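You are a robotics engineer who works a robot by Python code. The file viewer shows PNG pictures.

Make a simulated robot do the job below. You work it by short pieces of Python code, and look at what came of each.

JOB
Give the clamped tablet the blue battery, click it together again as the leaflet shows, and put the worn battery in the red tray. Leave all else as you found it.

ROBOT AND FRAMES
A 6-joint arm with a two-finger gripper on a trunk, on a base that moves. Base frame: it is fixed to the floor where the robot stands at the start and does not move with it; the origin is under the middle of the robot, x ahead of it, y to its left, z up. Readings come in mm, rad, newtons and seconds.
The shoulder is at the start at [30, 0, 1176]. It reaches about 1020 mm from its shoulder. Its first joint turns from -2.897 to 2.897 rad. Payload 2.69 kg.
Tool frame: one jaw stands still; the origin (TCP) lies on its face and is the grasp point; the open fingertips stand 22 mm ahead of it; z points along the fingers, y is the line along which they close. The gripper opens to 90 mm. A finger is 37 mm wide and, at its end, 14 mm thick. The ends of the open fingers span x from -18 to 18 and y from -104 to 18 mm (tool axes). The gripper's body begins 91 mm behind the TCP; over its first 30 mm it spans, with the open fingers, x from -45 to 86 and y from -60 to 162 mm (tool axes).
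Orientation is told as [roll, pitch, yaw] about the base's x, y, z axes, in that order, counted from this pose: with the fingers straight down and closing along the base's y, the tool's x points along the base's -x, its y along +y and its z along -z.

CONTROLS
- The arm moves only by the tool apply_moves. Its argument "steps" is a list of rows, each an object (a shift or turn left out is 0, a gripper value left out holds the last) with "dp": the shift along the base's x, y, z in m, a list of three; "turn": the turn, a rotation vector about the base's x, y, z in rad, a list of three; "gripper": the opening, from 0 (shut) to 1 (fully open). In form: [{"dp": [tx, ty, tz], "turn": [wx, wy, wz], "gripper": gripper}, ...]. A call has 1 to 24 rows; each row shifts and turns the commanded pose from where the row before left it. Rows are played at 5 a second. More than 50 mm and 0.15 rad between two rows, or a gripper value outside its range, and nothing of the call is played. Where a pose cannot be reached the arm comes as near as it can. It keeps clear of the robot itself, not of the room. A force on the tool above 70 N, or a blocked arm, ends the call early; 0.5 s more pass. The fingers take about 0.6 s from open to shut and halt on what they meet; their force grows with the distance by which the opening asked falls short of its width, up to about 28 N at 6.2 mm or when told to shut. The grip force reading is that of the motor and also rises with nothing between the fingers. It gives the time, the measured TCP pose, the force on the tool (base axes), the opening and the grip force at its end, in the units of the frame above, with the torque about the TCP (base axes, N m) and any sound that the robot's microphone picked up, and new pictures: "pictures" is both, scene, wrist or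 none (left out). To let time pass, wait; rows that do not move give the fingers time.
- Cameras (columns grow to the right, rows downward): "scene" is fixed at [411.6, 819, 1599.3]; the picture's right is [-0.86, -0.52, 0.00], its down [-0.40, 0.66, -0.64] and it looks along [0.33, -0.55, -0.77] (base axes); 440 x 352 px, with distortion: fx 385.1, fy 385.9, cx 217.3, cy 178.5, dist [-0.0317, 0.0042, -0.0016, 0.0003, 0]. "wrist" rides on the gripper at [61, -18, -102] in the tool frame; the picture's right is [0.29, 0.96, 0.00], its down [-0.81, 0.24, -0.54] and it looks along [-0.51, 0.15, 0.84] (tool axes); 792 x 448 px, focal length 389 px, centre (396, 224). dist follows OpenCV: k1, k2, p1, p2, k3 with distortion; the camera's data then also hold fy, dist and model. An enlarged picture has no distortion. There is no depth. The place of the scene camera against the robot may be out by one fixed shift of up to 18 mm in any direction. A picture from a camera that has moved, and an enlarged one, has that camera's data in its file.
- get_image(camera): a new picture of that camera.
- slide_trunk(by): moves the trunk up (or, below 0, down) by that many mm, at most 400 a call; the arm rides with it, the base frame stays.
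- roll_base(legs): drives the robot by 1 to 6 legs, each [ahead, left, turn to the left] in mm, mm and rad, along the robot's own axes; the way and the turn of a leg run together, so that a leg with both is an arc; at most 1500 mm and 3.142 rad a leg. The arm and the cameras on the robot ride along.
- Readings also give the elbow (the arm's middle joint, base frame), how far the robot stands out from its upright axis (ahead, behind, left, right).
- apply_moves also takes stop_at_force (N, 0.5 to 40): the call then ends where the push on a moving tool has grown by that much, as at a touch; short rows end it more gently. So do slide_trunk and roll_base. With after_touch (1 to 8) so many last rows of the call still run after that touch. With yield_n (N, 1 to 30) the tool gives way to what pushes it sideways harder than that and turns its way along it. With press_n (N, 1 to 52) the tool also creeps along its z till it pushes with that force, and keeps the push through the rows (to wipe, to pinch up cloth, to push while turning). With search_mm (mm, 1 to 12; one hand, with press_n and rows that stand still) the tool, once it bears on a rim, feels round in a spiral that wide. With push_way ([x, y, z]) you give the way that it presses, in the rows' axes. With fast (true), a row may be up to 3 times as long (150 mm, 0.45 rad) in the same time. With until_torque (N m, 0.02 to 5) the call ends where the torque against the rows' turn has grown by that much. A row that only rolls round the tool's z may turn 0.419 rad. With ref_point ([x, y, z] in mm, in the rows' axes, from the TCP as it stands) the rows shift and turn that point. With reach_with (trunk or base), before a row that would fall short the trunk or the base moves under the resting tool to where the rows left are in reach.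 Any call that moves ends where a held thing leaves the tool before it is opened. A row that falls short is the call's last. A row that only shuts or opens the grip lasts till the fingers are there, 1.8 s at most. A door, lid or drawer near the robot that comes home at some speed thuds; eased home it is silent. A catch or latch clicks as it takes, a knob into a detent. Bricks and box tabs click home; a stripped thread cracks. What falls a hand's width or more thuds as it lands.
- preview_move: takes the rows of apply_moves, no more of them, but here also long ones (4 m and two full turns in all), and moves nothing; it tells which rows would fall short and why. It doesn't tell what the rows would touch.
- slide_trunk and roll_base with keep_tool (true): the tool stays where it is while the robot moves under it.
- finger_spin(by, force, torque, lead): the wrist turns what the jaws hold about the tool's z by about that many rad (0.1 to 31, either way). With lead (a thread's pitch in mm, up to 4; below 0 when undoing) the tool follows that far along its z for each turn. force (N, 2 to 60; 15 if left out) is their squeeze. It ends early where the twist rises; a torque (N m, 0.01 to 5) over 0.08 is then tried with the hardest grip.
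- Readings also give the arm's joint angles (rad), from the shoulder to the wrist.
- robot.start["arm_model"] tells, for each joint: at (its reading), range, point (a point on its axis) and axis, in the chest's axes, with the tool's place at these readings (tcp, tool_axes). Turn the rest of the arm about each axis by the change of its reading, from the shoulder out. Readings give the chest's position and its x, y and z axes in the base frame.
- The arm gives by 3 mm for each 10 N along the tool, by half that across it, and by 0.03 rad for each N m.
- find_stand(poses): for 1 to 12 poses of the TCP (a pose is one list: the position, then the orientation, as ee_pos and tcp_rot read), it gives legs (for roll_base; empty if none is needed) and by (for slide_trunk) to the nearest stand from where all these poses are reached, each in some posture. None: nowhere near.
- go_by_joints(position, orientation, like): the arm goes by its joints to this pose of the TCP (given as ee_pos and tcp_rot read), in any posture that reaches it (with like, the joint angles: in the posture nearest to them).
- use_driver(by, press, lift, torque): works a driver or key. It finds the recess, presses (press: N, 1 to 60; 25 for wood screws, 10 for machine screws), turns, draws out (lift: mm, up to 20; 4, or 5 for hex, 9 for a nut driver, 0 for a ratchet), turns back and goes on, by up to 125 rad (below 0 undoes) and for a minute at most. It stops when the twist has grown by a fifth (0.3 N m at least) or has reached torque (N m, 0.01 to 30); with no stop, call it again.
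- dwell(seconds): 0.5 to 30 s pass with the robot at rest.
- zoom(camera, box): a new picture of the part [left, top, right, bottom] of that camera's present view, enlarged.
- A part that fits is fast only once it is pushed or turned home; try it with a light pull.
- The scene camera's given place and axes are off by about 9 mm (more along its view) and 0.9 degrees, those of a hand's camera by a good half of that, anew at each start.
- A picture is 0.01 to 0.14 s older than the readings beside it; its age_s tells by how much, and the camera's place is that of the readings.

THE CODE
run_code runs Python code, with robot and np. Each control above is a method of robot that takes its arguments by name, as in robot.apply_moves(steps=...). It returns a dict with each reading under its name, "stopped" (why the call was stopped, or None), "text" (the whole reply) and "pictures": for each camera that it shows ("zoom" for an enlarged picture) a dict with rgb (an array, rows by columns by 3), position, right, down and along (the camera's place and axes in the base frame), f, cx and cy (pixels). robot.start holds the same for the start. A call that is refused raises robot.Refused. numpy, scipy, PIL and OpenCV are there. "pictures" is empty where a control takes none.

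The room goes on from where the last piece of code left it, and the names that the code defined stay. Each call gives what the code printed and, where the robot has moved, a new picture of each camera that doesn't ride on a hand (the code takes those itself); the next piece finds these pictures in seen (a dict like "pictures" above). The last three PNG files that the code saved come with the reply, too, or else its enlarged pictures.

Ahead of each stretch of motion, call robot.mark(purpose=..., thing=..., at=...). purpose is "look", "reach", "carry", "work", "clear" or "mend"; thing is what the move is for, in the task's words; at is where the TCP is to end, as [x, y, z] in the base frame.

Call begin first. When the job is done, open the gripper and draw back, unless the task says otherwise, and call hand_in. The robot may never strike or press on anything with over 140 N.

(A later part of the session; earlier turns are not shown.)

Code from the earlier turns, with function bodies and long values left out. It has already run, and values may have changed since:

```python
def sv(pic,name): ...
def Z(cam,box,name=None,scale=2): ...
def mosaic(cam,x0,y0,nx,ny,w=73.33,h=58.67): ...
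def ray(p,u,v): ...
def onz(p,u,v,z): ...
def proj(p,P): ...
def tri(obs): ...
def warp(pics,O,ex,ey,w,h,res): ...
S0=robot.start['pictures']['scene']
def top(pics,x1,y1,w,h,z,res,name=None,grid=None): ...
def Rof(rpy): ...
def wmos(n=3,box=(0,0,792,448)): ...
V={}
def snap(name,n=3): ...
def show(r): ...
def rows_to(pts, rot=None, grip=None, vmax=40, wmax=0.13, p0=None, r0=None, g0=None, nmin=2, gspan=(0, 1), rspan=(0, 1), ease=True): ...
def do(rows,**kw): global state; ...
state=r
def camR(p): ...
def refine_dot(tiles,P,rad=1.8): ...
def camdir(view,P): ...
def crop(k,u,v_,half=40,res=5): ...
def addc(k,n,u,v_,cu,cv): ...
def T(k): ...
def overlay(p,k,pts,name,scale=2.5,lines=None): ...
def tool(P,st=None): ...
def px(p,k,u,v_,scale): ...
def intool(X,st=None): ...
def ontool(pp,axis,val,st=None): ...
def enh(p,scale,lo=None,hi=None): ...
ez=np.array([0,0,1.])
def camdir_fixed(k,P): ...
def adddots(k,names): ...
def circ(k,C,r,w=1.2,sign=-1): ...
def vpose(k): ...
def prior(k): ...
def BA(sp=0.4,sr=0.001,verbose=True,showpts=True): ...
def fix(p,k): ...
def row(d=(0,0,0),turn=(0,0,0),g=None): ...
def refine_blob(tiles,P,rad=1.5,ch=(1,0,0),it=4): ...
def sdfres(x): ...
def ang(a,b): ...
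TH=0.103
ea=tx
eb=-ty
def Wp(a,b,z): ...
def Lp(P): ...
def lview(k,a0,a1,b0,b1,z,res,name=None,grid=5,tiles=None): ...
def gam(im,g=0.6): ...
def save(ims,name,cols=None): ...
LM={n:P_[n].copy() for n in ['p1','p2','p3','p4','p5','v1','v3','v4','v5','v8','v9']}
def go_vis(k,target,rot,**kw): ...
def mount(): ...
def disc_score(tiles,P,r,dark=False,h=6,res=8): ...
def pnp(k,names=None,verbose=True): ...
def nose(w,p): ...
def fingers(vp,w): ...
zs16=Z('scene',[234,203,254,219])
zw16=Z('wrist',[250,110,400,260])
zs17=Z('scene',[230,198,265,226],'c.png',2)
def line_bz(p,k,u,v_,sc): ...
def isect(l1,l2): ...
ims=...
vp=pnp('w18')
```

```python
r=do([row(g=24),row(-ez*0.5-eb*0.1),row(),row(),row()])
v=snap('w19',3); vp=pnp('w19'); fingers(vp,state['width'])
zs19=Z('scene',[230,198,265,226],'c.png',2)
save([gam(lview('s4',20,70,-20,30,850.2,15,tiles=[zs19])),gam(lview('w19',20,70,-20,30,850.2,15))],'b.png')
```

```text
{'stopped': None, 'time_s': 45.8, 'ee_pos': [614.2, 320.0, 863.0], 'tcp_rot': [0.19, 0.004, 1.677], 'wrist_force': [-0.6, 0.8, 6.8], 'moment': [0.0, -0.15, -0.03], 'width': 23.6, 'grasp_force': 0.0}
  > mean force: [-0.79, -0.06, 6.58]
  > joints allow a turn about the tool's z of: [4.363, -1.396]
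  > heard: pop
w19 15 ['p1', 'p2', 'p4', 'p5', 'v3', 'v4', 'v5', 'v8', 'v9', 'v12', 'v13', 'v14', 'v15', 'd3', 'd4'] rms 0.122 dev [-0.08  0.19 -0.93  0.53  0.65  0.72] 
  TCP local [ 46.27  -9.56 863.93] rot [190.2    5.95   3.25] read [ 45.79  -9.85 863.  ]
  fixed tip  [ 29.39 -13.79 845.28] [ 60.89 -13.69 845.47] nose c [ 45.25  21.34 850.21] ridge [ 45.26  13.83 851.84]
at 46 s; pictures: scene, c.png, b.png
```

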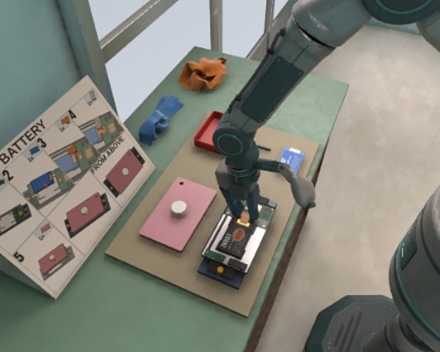

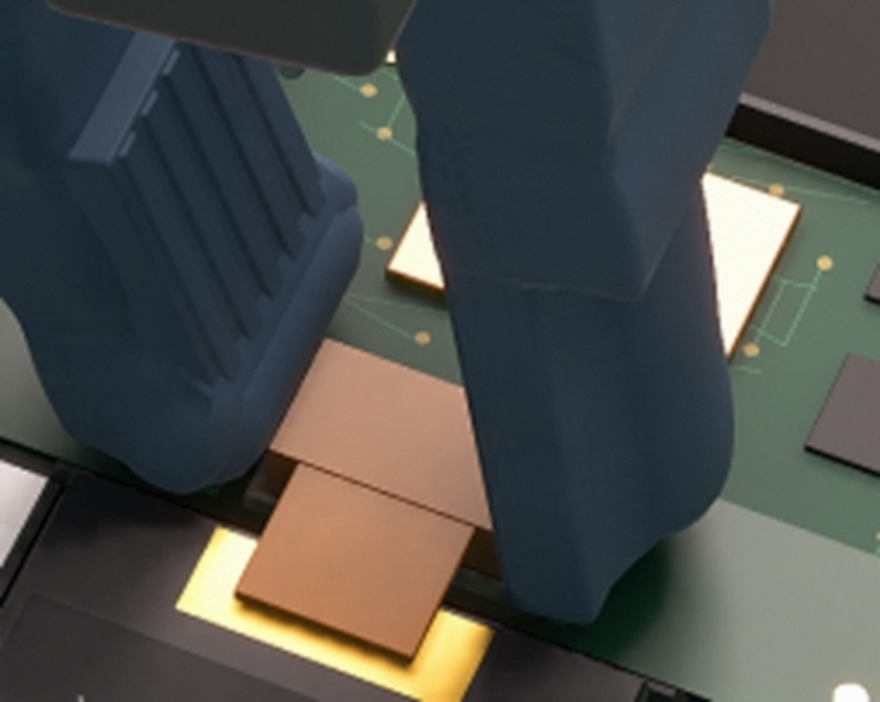

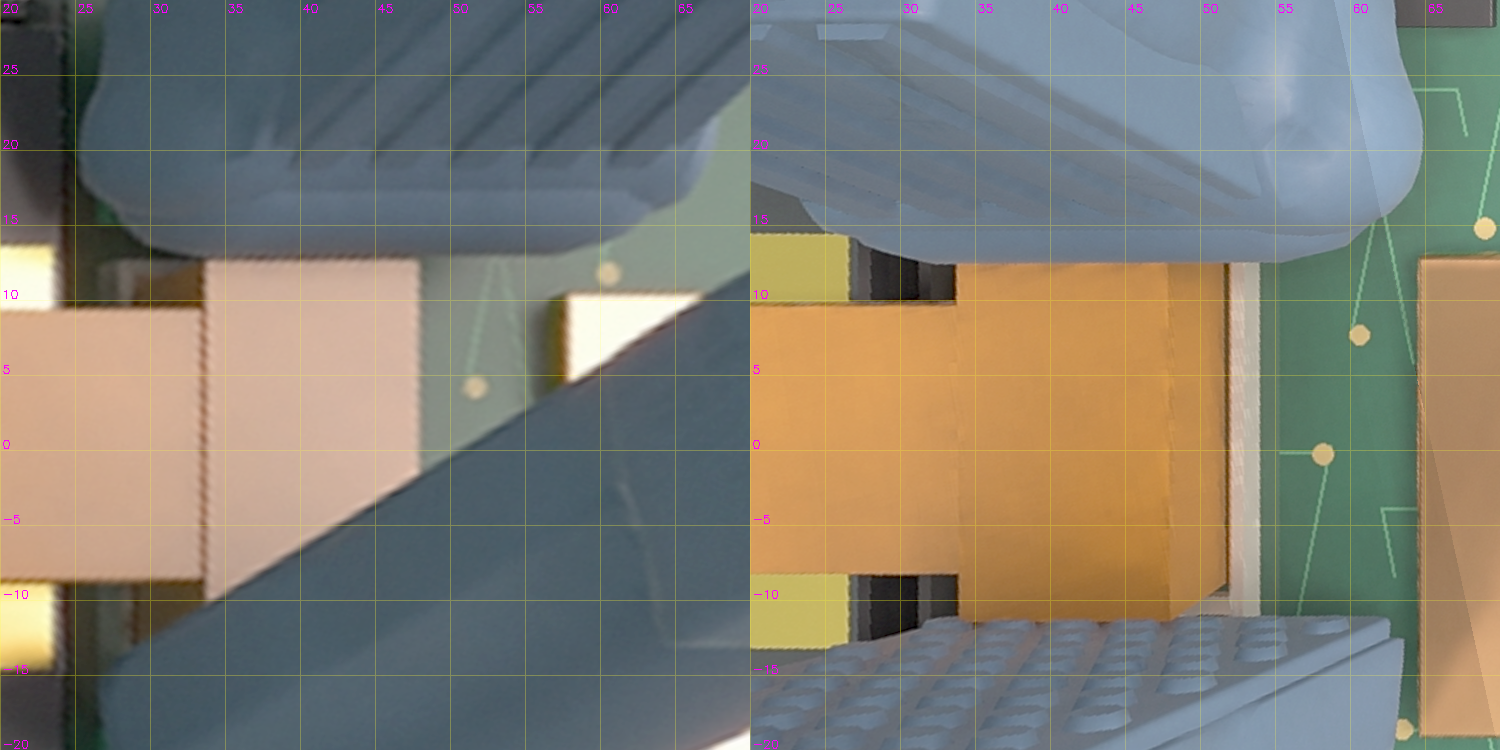

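```python
r=do([row(g=20),row(),row()])
v=snap('w20',3); vp=pnp('w20'); fingers(vp,state['width'])
zs20=Z('scene',[230,198,265,226],'c.png',2)
save([gam(lview('s4',15,65,-20,30,850.2,15,tiles=[zs20])),gam(lview('w20',15,65,-20,30,850.2,15))],'b.png')
```

```text
{'stopped': None, 'time_s': 46.6, 'ee_pos': [614.5, 318.7, 865.7], 'tcp_rot': [0.178, 0.0, 1.678], 'wrist_force': [-1.5, 0.5, 11.0], 'moment': [0.07, -0.31, 0.01], 'width': 18.6, 'grasp_force': 1.4}
  > mean force: [-1.06, 0.49, 8.72]
  > joints allow a turn about the tool's z of: [4.363, -1.396]
  > heard: snap
w20 15 ['p1', 'p2', 'p4', 'p5', 'v3', 'v4', 'v5', 'v8', 'v9', 'v12', 'v13', 'v14', 'v15', 'd3', 'd4'] rms 0.13 dev [0.   0.04 0.63 0.26 0.8  0.69] 
  TCP local [ 46.46  -9.79 865.55] rot [179.19  -1.57   5.13] read [ 47.11  -9.69 865.7 ]
  fixed tip  [ 29.46 -13.86 846.98] [ 60.95 -13.69 846.93] nose c [ 45.31  16.53 853.93] ridge [ 45.35   9.1  855.9 ]
at 47 s; pictures: scene, c.png, b.png
```

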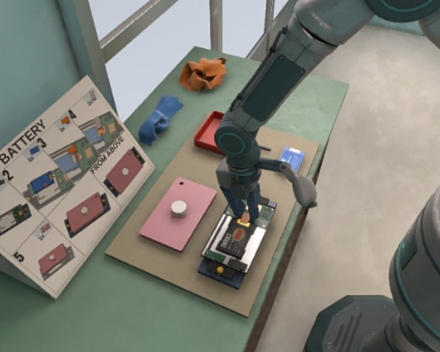

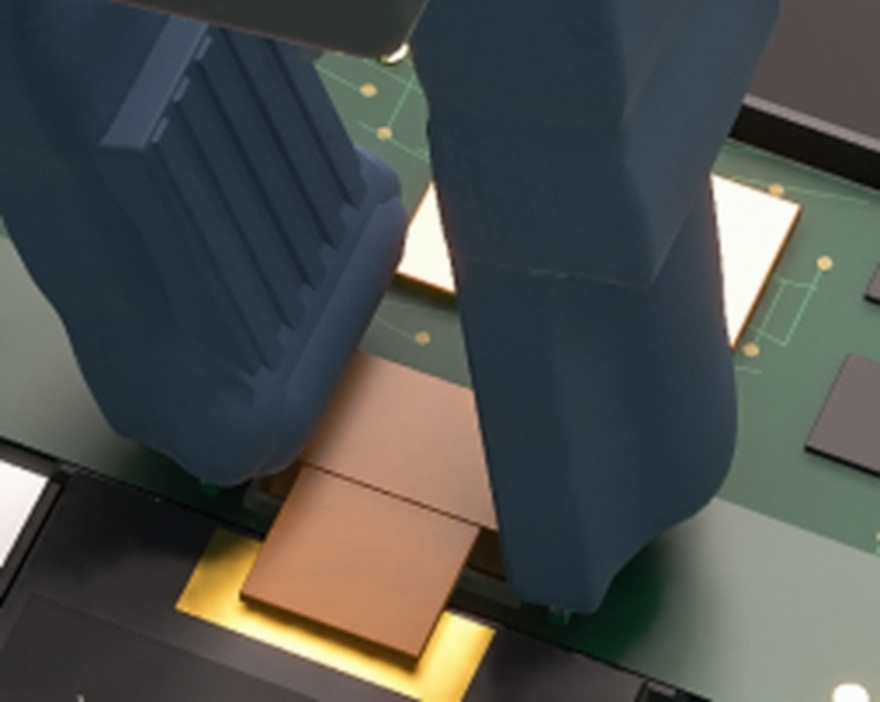

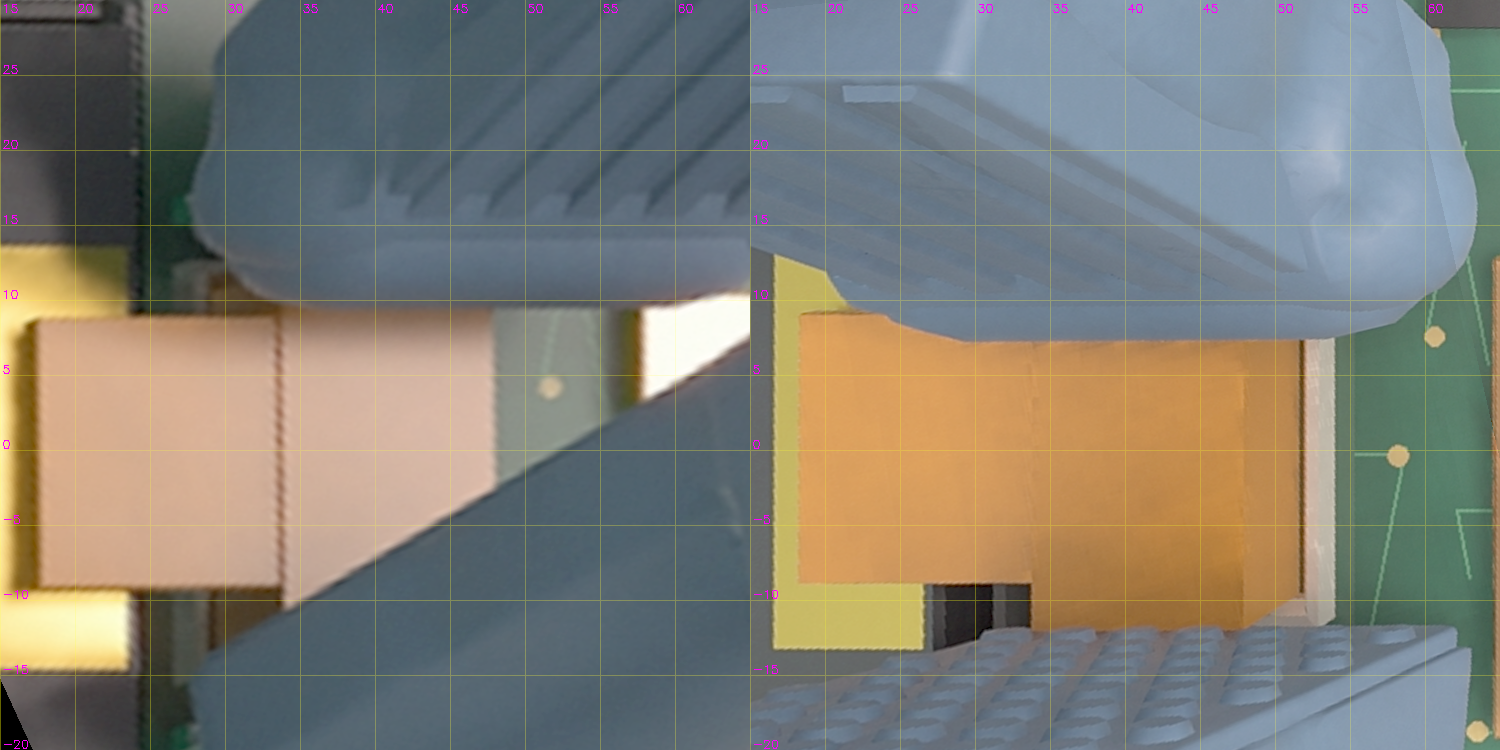

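```python
PH3=0.285
def fingers2(vp,w):
    n=nose(w,(-63.7,7));rd=nose(w,(-63.7+4.66,7+1.16))
    print('  w',w,'tip edge',Lp(tool([-17,-0.2,19.7],vp)),Lp(tool([15,-0.2,19.7],vp)),'nose c',Lp(tool([-1,n[0],n[1]],vp)),'ridge c',Lp(tool([-1,rd[0],rd[1]],vp)))
fingers2(dict(ee_pos=Wp(22.4,-1,867),tcp_rot=[PH3,0,TH]),29.3)
robot.mark(purpose='mend',thing='orange plug',at=list(Wp(22.4,-1,876)))
r=do([row(g=29.3),row(ez*2),row(ez*3-eb*0.5),row(ez*5),row(ez*5)])
rows=rows_to([Wp(22.4,-1,877)],rot=[PH3,0,TH],wmax=0.148)
print(len(rows),robot.preview_move(steps=rows)['text'], Lp(state['ee_pos']))
if state['ee_pos'][2]>875:
    r=do(rows)
    v=snap('w21',4); vp=pnp('w21'); fingers2(vp,state['width']); sv(v['full'],'a.png')
    lview('w21',0,80,-35,35,850.2,13,'b.png');Z('scene',[215,180,285,236],'c.png',2);
```

```text
w 29.3 tip edge [ 17.05  16.   848.04] [ 17.05 -16.   848.04] nose c [ 57.14  -0.   848.17] ridge c [ 52.58  -0.   849.67]
{'stopped': None, 'time_s': 49.6, 'ee_pos': [614.0, 319.8, 876.7], 'tcp_rot': [0.191, 0.002, 1.671], 'wrist_force': [0.0, 0.3, 0.4], 'moment': [0.01, 0.01, 0.01], 'width': 29.3, 'grasp_force': 0.1}
  > joints allow a turn about the tool's z of: [4.363, -1.396]
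13 every row is in reach [ 45.97 -10.07 876.7 ]
{'stopped': None, 'time_s': 52.8, 'ee_pos': [620.9, 342.4, 876.7], 'tcp_rot': [0.282, 0.0, 0.103], 'wrist_force': [1.0, 0.3, -0.3], 'moment': [-0.02, 0.04, -0.01], 'width': 29.3, 'grasp_force': 0.0}
  > joints allow a turn about the tool's z of: [3.491, -2.443]
w21 7 ['p3', 'v8', 'v9', 'v14', 'v15', 'd16', 'd3'] rms 0.159 dev [ 2.56  0.68  0.42 -0.5  -0.58  1.12] 
  TCP local [ 21.03  -1.05 877.32] rot [  281.88     0.39 -1571.71] read [ 24.19  -0.88 876.7 ]
  w 29.3 tip edge [ 15.75  15.94 858.34] [ 15.72 -16.06 858.35] nose c [ 55.83  -0.09 858.6 ] ridge c [ 51.26  -0.09 860.09]
at 53 s; pictures: scene, a.png, b.png, c.png
```

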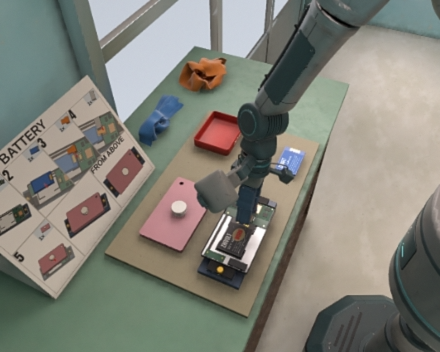

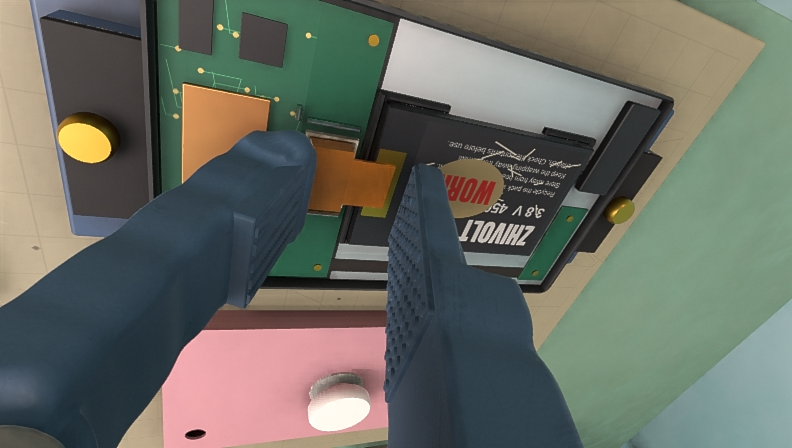

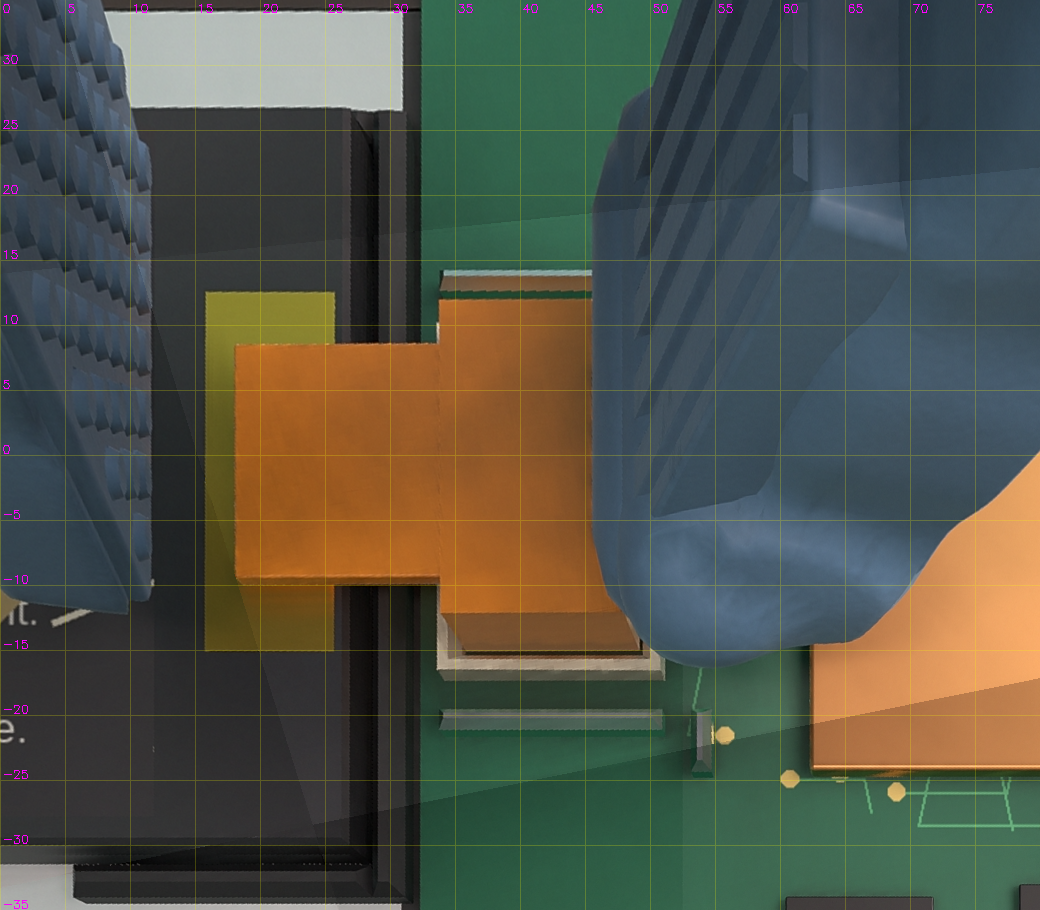

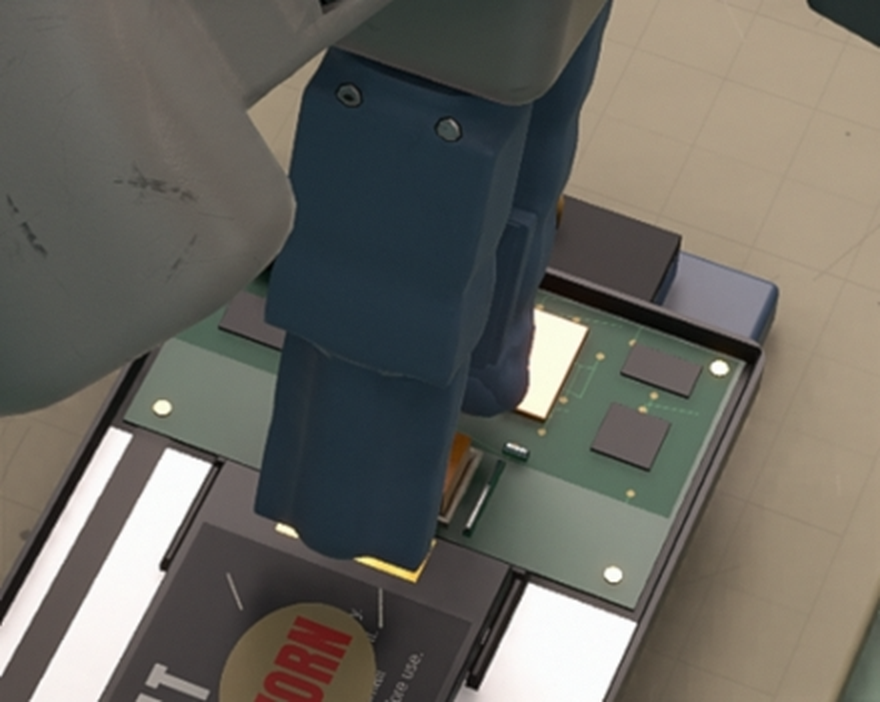

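```python
LM['p6']=refine_blob(T('w21'),Wp(34.7,-46,842.85),2.6); print(Lp(LM['p6']))
_prior0=prior
def prior(k):
    p=_prior0(k)
    if V[k]['rot'][2]<0.5 and int(k[1:])>20: p=p+[2.5,0.6,0.4,0,0,0]
    return p
vp=pnp('w21'); fingers2(vp,state['width'])
r=do([row(ea*0.7-ez*2.5),row(ea*0.5-ez*2.5),row(-ez*1.8),row(-ez*1.0)],stop_at_force=3)
v=snap('w22',3); vp=pnp('w22'); fingers2(vp,state['width'])
lview('w22',0,80,-35,35,850.2,10,'b.png');
```

```text
[ 34.76 -46.15 842.85]
w21 10 ['p1', 'p2', 'p3', 'v8', 'v9', 'v14', 'v15', 'd16', 'd3', 'p6'] rms 0.138 dev [ 0.06  0.13 -0.03 -0.33 -0.45  1.29] 
  TCP local [ 21.03  -1.06 877.38] rot [  282.03     0.62 -1571.71] read [ 24.19  -0.88 876.7 ]
  w 29.3 tip edge [ 15.75  15.93 858.39] [ 15.72 -16.07 858.41] nose c [ 55.83  -0.1  858.65] ridge c [ 51.26  -0.1  860.14]
{'stopped': None, 'time_s': 54.0, 'ee_pos': [621.4, 342.1, 868.4], 'tcp_rot': [0.282, 0.002, 0.105], 'wrist_force': [-0.3, 0.5, -0.3], 'moment': [0.0, -0.01, -0.02], 'width': 29.3, 'grasp_force': 0.1}
  > joints allow a turn about the tool's z of: [3.491, -2.443]
w22 10 ['p1', 'p2', 'p3', 'v8', 'v9', 'v14', 'v15', 'd16', 'd3', 'p6'] rms 0.14 dev [ 0.17  0.09 -0.15  0.23 -0.49  0.42] 
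  TCP local [ 21.98  -1.   868.97] rot [  281.03     2.64 -1569.38] read [ 24.54  -0.42 868.4 ]
  w 29.3 tip edge [ 16.68  15.95 849.94] [ 16.73 -16.05 850.03] nose c [ 56.79   0.   850.27] ridge c [ 52.22   0.   851.76]
at 54 s; pictures: scene, b.png
```

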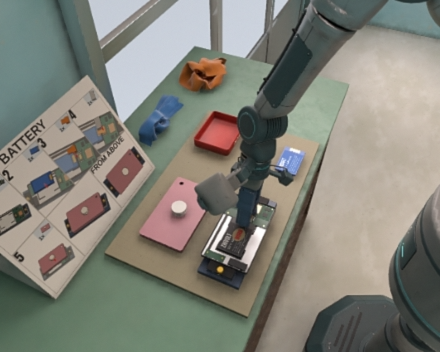

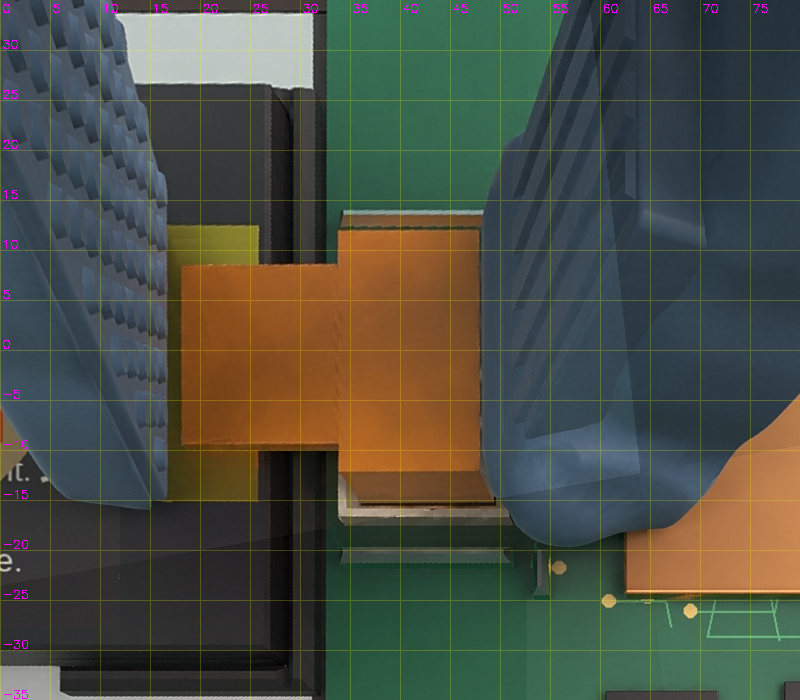

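```python
r=do([row(ea*0.3-ez*1.2),row(ea*0.1-ez*0.8),row(-ez*0.7),row(),row(),row()])
v=snap('w23',3); vp=pnp('w23'); fingers2(vp,state['width'])
Z('wrist',[240,90,460,230],'a.png',2);Z('scene',[232,200,267,228],'c.png',2);
```

```text
{'stopped': None, 'time_s': 55.2, 'ee_pos': [620.5, 342.7, 867.8], 'tcp_rot': [0.282, 0.0, 0.105], 'wrist_force': [0.0, 0.4, 0.7], 'moment': [0.04, -0.01, 0.03], 'width': 29.3, 'grasp_force': 0.1}
  > mean force: [0.01, 0.89, 0.67]
  > joints allow a turn about the tool's z of: [3.491, -2.443]
w23 10 ['p1', 'p2', 'p3', 'v8', 'v9', 'v14', 'v15', 'd16', 'd3', 'p6'] rms 0.142 dev [-0.43 -0.41  0.75  0.95 -1.03  1.24] 
  TCP local [ 22.03  -1.06 867.38] rot [  281.59     1.07 -1569.3 ] read [ 23.86  -1.25 867.8 ]
  w 29.3 tip edge [ 16.73  15.91 848.38] [ 16.77 -16.09 848.42] nose c [ 56.84  -0.03 848.67] ridge c [ 52.27  -0.03 850.16]
at 55 s; pictures: scene, a.png, c.png
```

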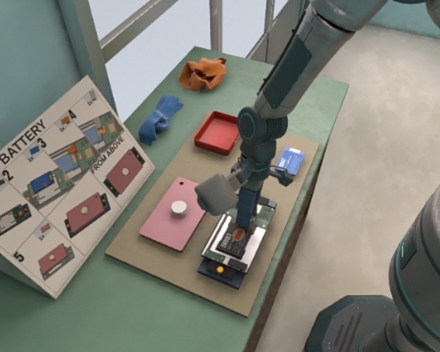

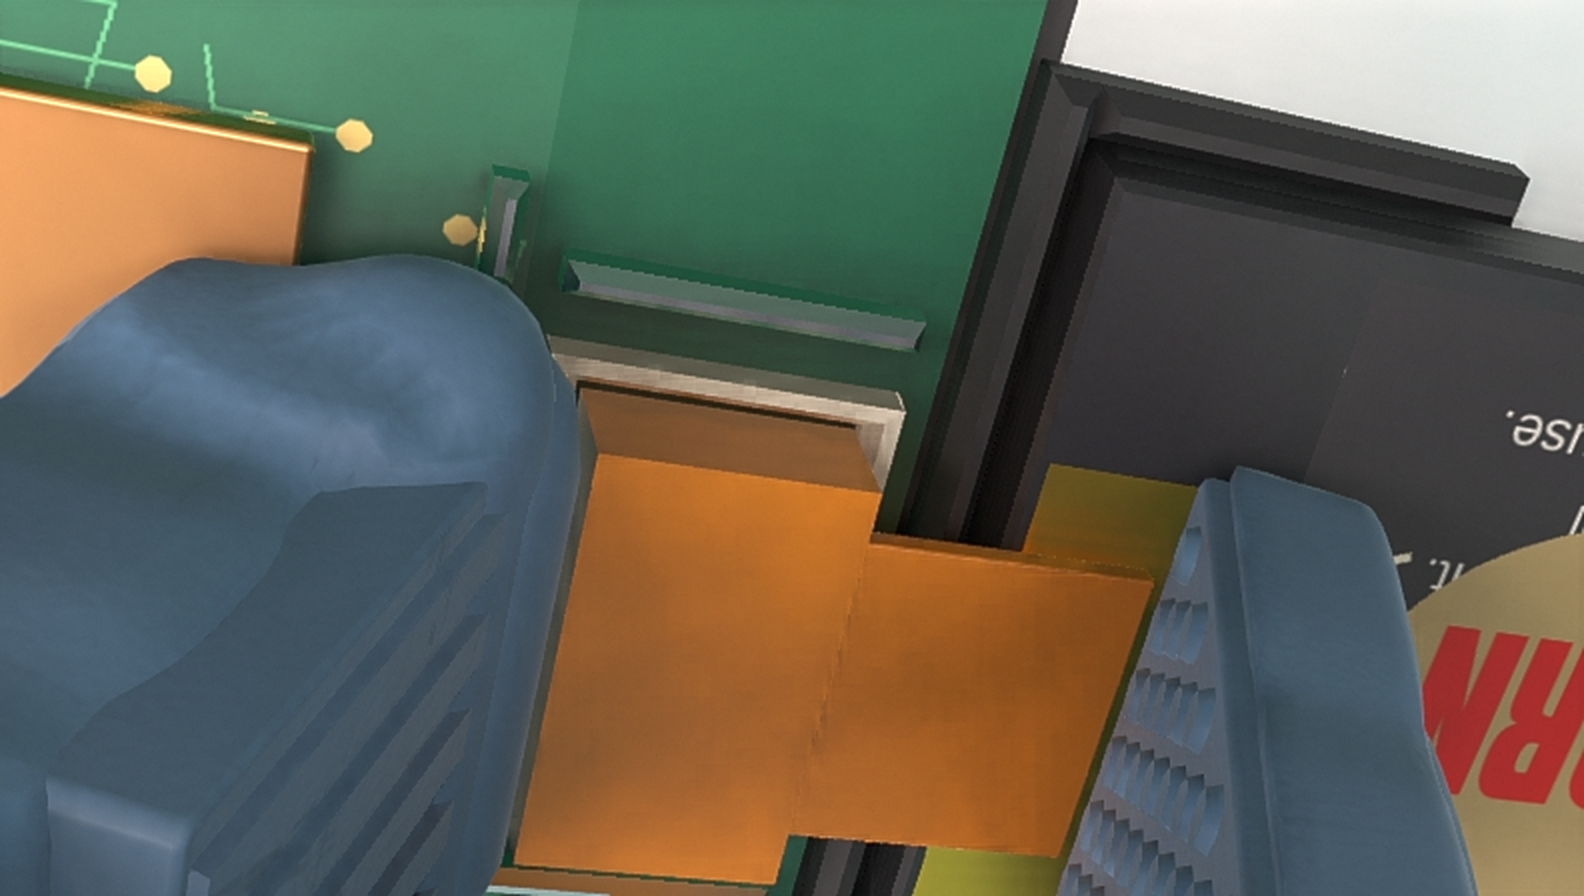

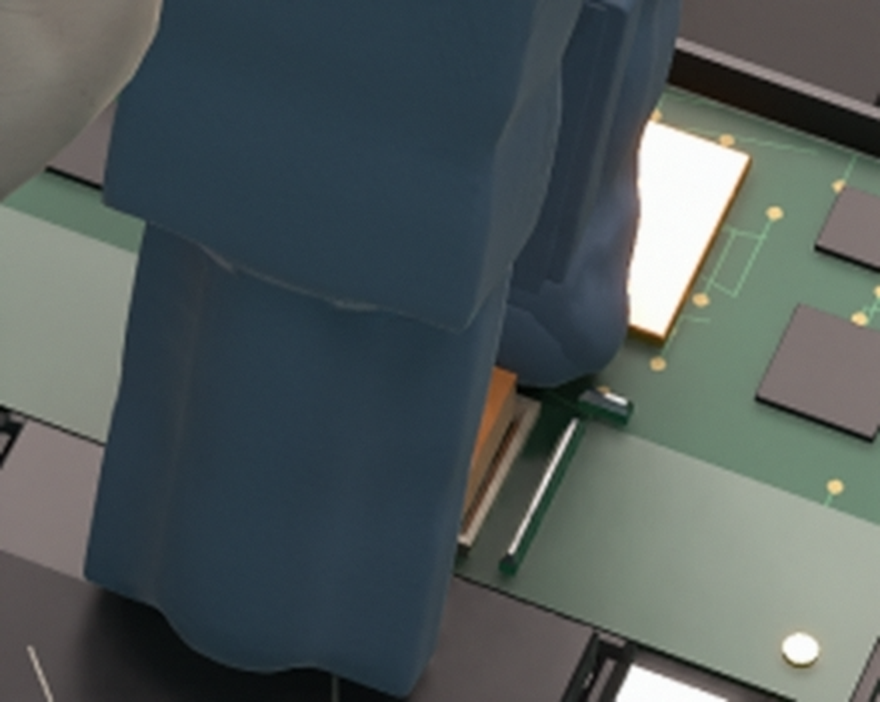

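```python
r=do([row(ea*0.5-ez*1.0),row(),row(),row(g=25),row(),row(),row()])
v=snap('w24',3); vp=pnp('w24'); fingers2(vp,state['width'])
Z('wrist',[240,90,460,230],'a.png',2);Z('scene',[232,200,267,228],'c.png',2);
```

```text
{'stopped': None, 'time_s': 56.7, 'ee_pos': [620.5, 341.4, 865.9], 'tcp_rot': [0.287, -0.003, 0.106], 'wrist_force': [0.9, 2.8, 3.6], 'moment': [0.04, -0.05, 0.02], 'width': 27.5, 'grasp_force': 10.1}
  > mean force: [0.0, 3.38, 3.85]
  > joints allow a turn about the tool's z of: [3.491, -2.443]
w24 10 ['p1', 'p2', 'p3', 'v8', 'v9', 'v14', 'v15', 'd16', 'd3', 'p6'] rms 0.145 dev [ 0.21  0.07  0.31  0.69 -1.68  1.19] 
  TCP local [ 22.41  -1.36 866.62] rot [  285.46    -1.52 -1569.51] read [ 25.15  -1.38 865.9 ]
  w 27.5 tip edge [ 17.03  15.67 847.69] [ 17.08 -16.33 847.64] nose c [ 55.46  -0.29 848.45] ridge c [ 50.93  -0.29 850.05]
at 57 s; pictures: scene, a.png, c.png
```

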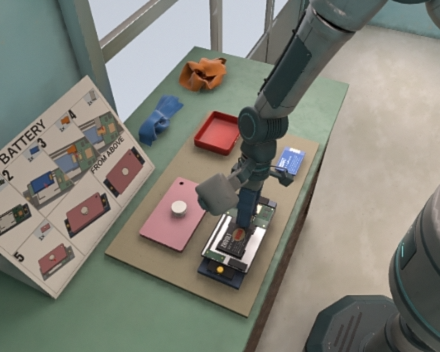

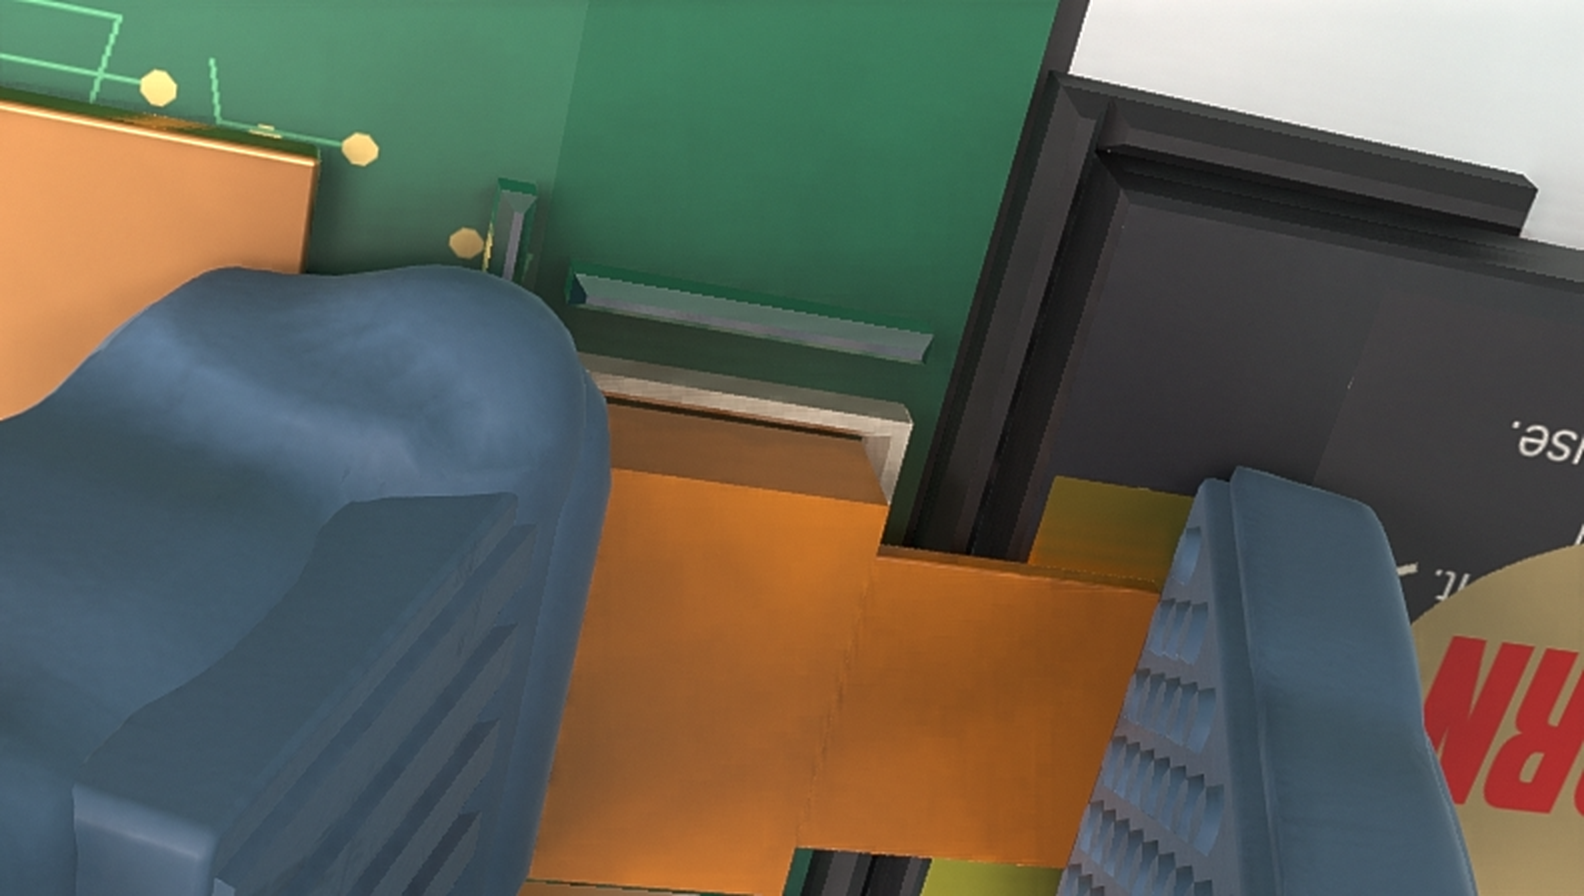

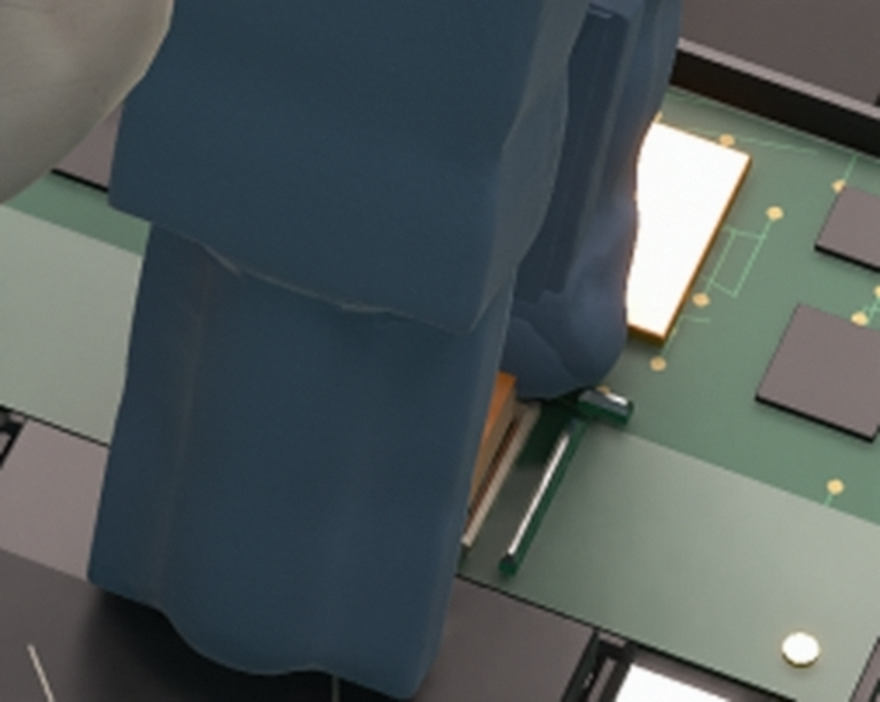

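```python
PL_GRIP=vp
robot.mark(purpose='work',thing='orange plug',at=list(vp['ee_pos']+ez*9))
r=do([row(g=22),row(ez*1.0),row(ez*1.0),row(ez*1.2),row(ez*1.3),row(ez*1.5),row(ez*2),row(ez*2.5)])
v=snap('w25',3); vp=pnp('w25'); fingers2(vp,state['width'])
Z('wrist',[240,90,460,230],'a.png',2);Z('scene',[232,198,267,226],'c.png',2);
```

```text
{'stopped': None, 'time_s': 58.9, 'ee_pos': [620.8, 341.2, 875.8], 'tcp_rot': [0.285, -0.003, 0.106], 'wrist_force': [0.0, 0.1, 0.6], 'moment': [0.01, 0.01, 0.0], 'width': 27.2, 'grasp_force': 26.3}
  > joints allow a turn about the tool's z of: [3.491, -2.443]
  > heard: pop
w25 8 ['p3', 'v8', 'v9', 'v14', 'v15', 'd16', 'd3', 'p6'] rms 0.151 dev [-0.99 -0.74  0.71  0.95 -3.08  0.94] 
  TCP local [ 23.24  -0.91 875.37] rot [  283.92    -0.48 -1569.68] read [ 25.38  -1.11 875.8 ]
  w 27.2 tip edge [ 17.89  16.1  856.41] [ 17.93 -15.9  856.4 ] nose c [ 56.04   0.14 857.37] ridge c [ 51.51   0.13 858.97]
at 59 s; pictures: scene, a.png, c.png
```

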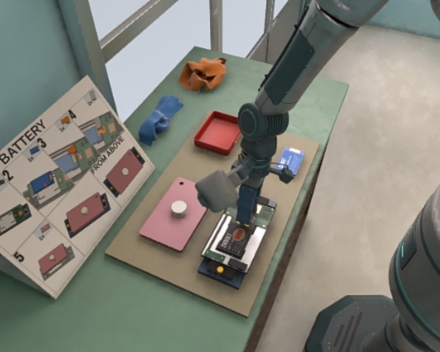

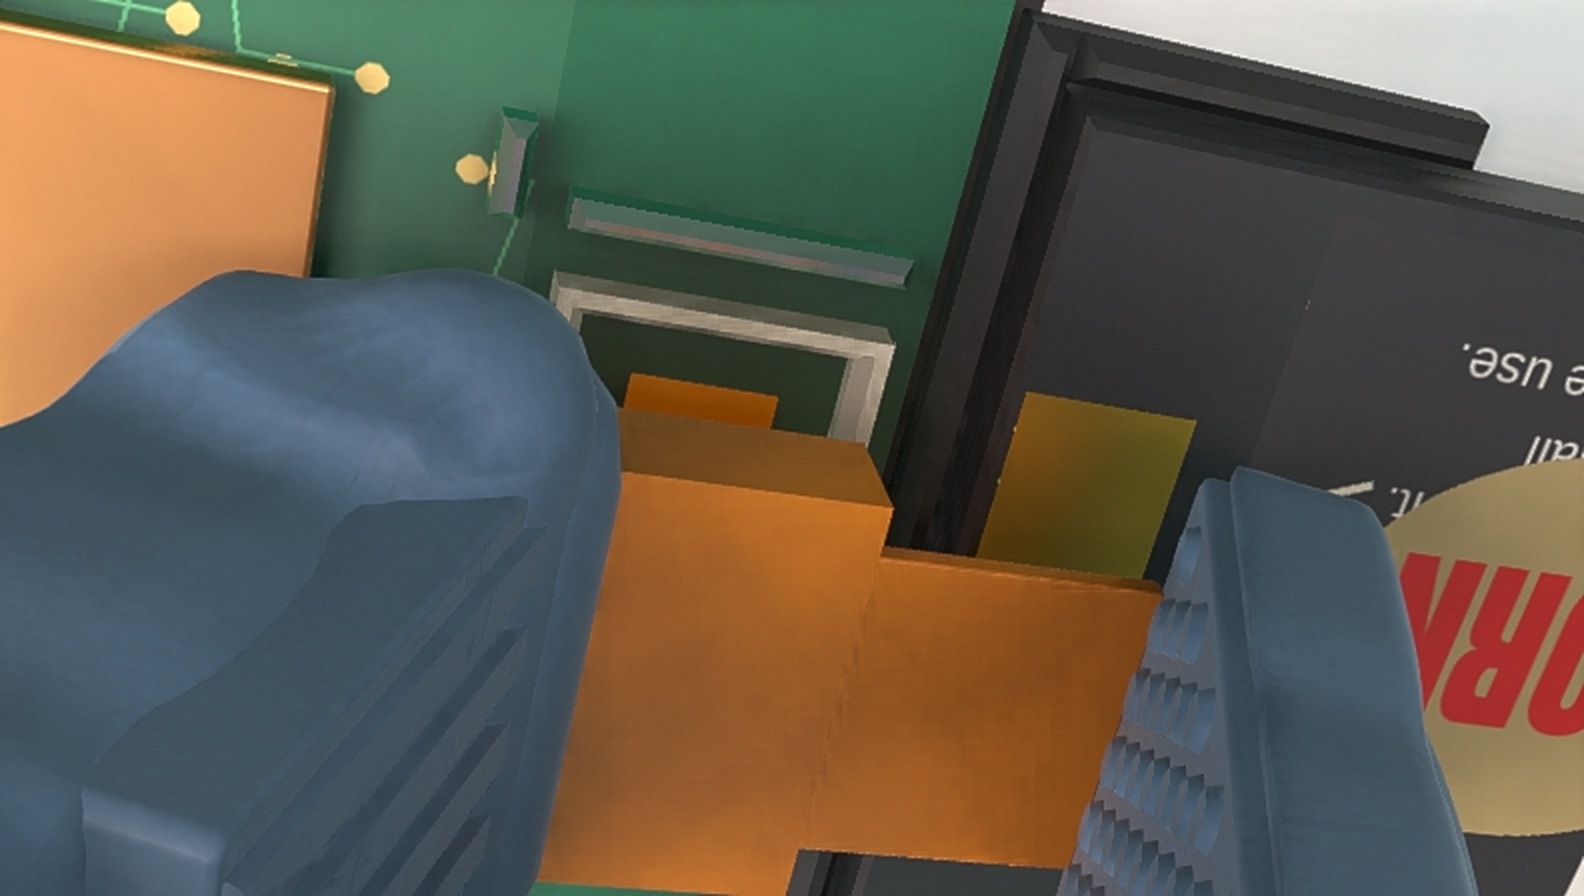

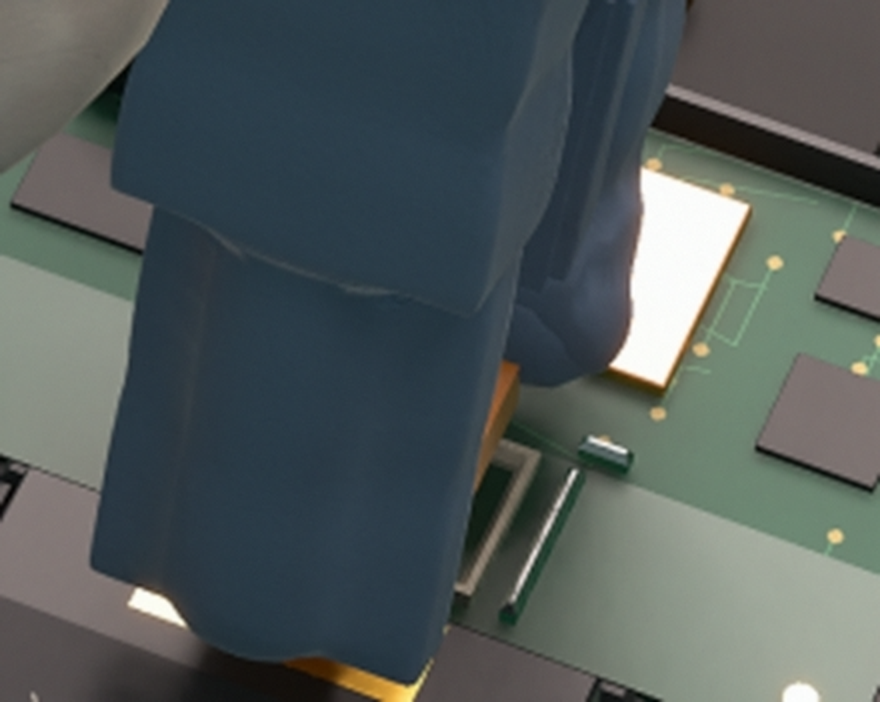

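```python
robot.mark(purpose='carry',thing='orange plug',at=list(Wp(164,-11,839)))
r=do(go_vis('w25',[Wp(35,-2,892),Wp(164,-11,890),Wp(164,-11,843.5)],[PH3,0,TH],vmax=26))
r=do([row(-ez*1.2)]*7,stop_at_force=2)
v=snap('w26',3); sv(v['full'],'a.png'); vp=pnp('w26'); fingers2(vp,state['width'])
V['s5']=dict(full=S0,tiles=mosaic('scene',190,185,2,3,w=48,h=38))
Z('wrist',[240,90,460,230],'b.png',1.5)
save([gam(lview(k,-100,60,-62,62,844.5,5.0,grid=10)) for k in ['s4','w21','w8','w7']],'c.png',2)
```

```text
{'stopped': None, 'time_s': 61.7, 'ee_pos': [626.5, 200.7, 844.1], 'tcp_rot': [0.287, -0.001, 0.106], 'wrist_force': [0.0, 0.6, -0.3], 'moment': [0.03, 0.0, 0.01], 'width': 27.2, 'grasp_force': 26.2}
  > joints allow a turn about the tool's z of: [3.84, -2.094]
{'stopped': "stopped in row 6: the force on the tool changed by as much as was asked; the commanded pose now lies on the row's line, as far along as the tool got", 'time_s': 63.4, 'ee_pos': [625.5, 201.5, 839.2], 'tcp_rot': [0.287, -0.003, 0.106], 'wrist_force': [0.4, 0.1, 1.0], 'moment': [-0.02, 0.02, 0.02], 'width': 27.2, 'grasp_force': 26.6}
  > joints allow a turn about the tool's z of: [3.84, -2.094]
  > stopped in row 6: the force on the tool changed by as much as was asked; the commanded pose now lies on the row's line, as far along as the tool got
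w26 18 ['p3', 'p4', 'p5', 'v1', 'v3', 'v4', 'v5', 'v8', 'v9', 'v10', 'v11', 'v12', 'v13', 'v14', 'v15', 'd16', 'd19', 'p6'] rms 0.15 dev [-1.11 -0.42  0.4   0.63 -0.26  0.33] 
  TCP local [163.45 -11.17 839.16] rot [  286.78    -1.51 -1568.24] read [164.82 -10.8  839.2 ]
  w 27.2 tip edge [158.02   5.84 820.24] [158.11 -26.16 820.19] nose c [196.19 -10.06 821.06] ridge c [191.67 -10.08 822.68]
at 63 s; pictures: scene, a.png, b.png, c.png
```

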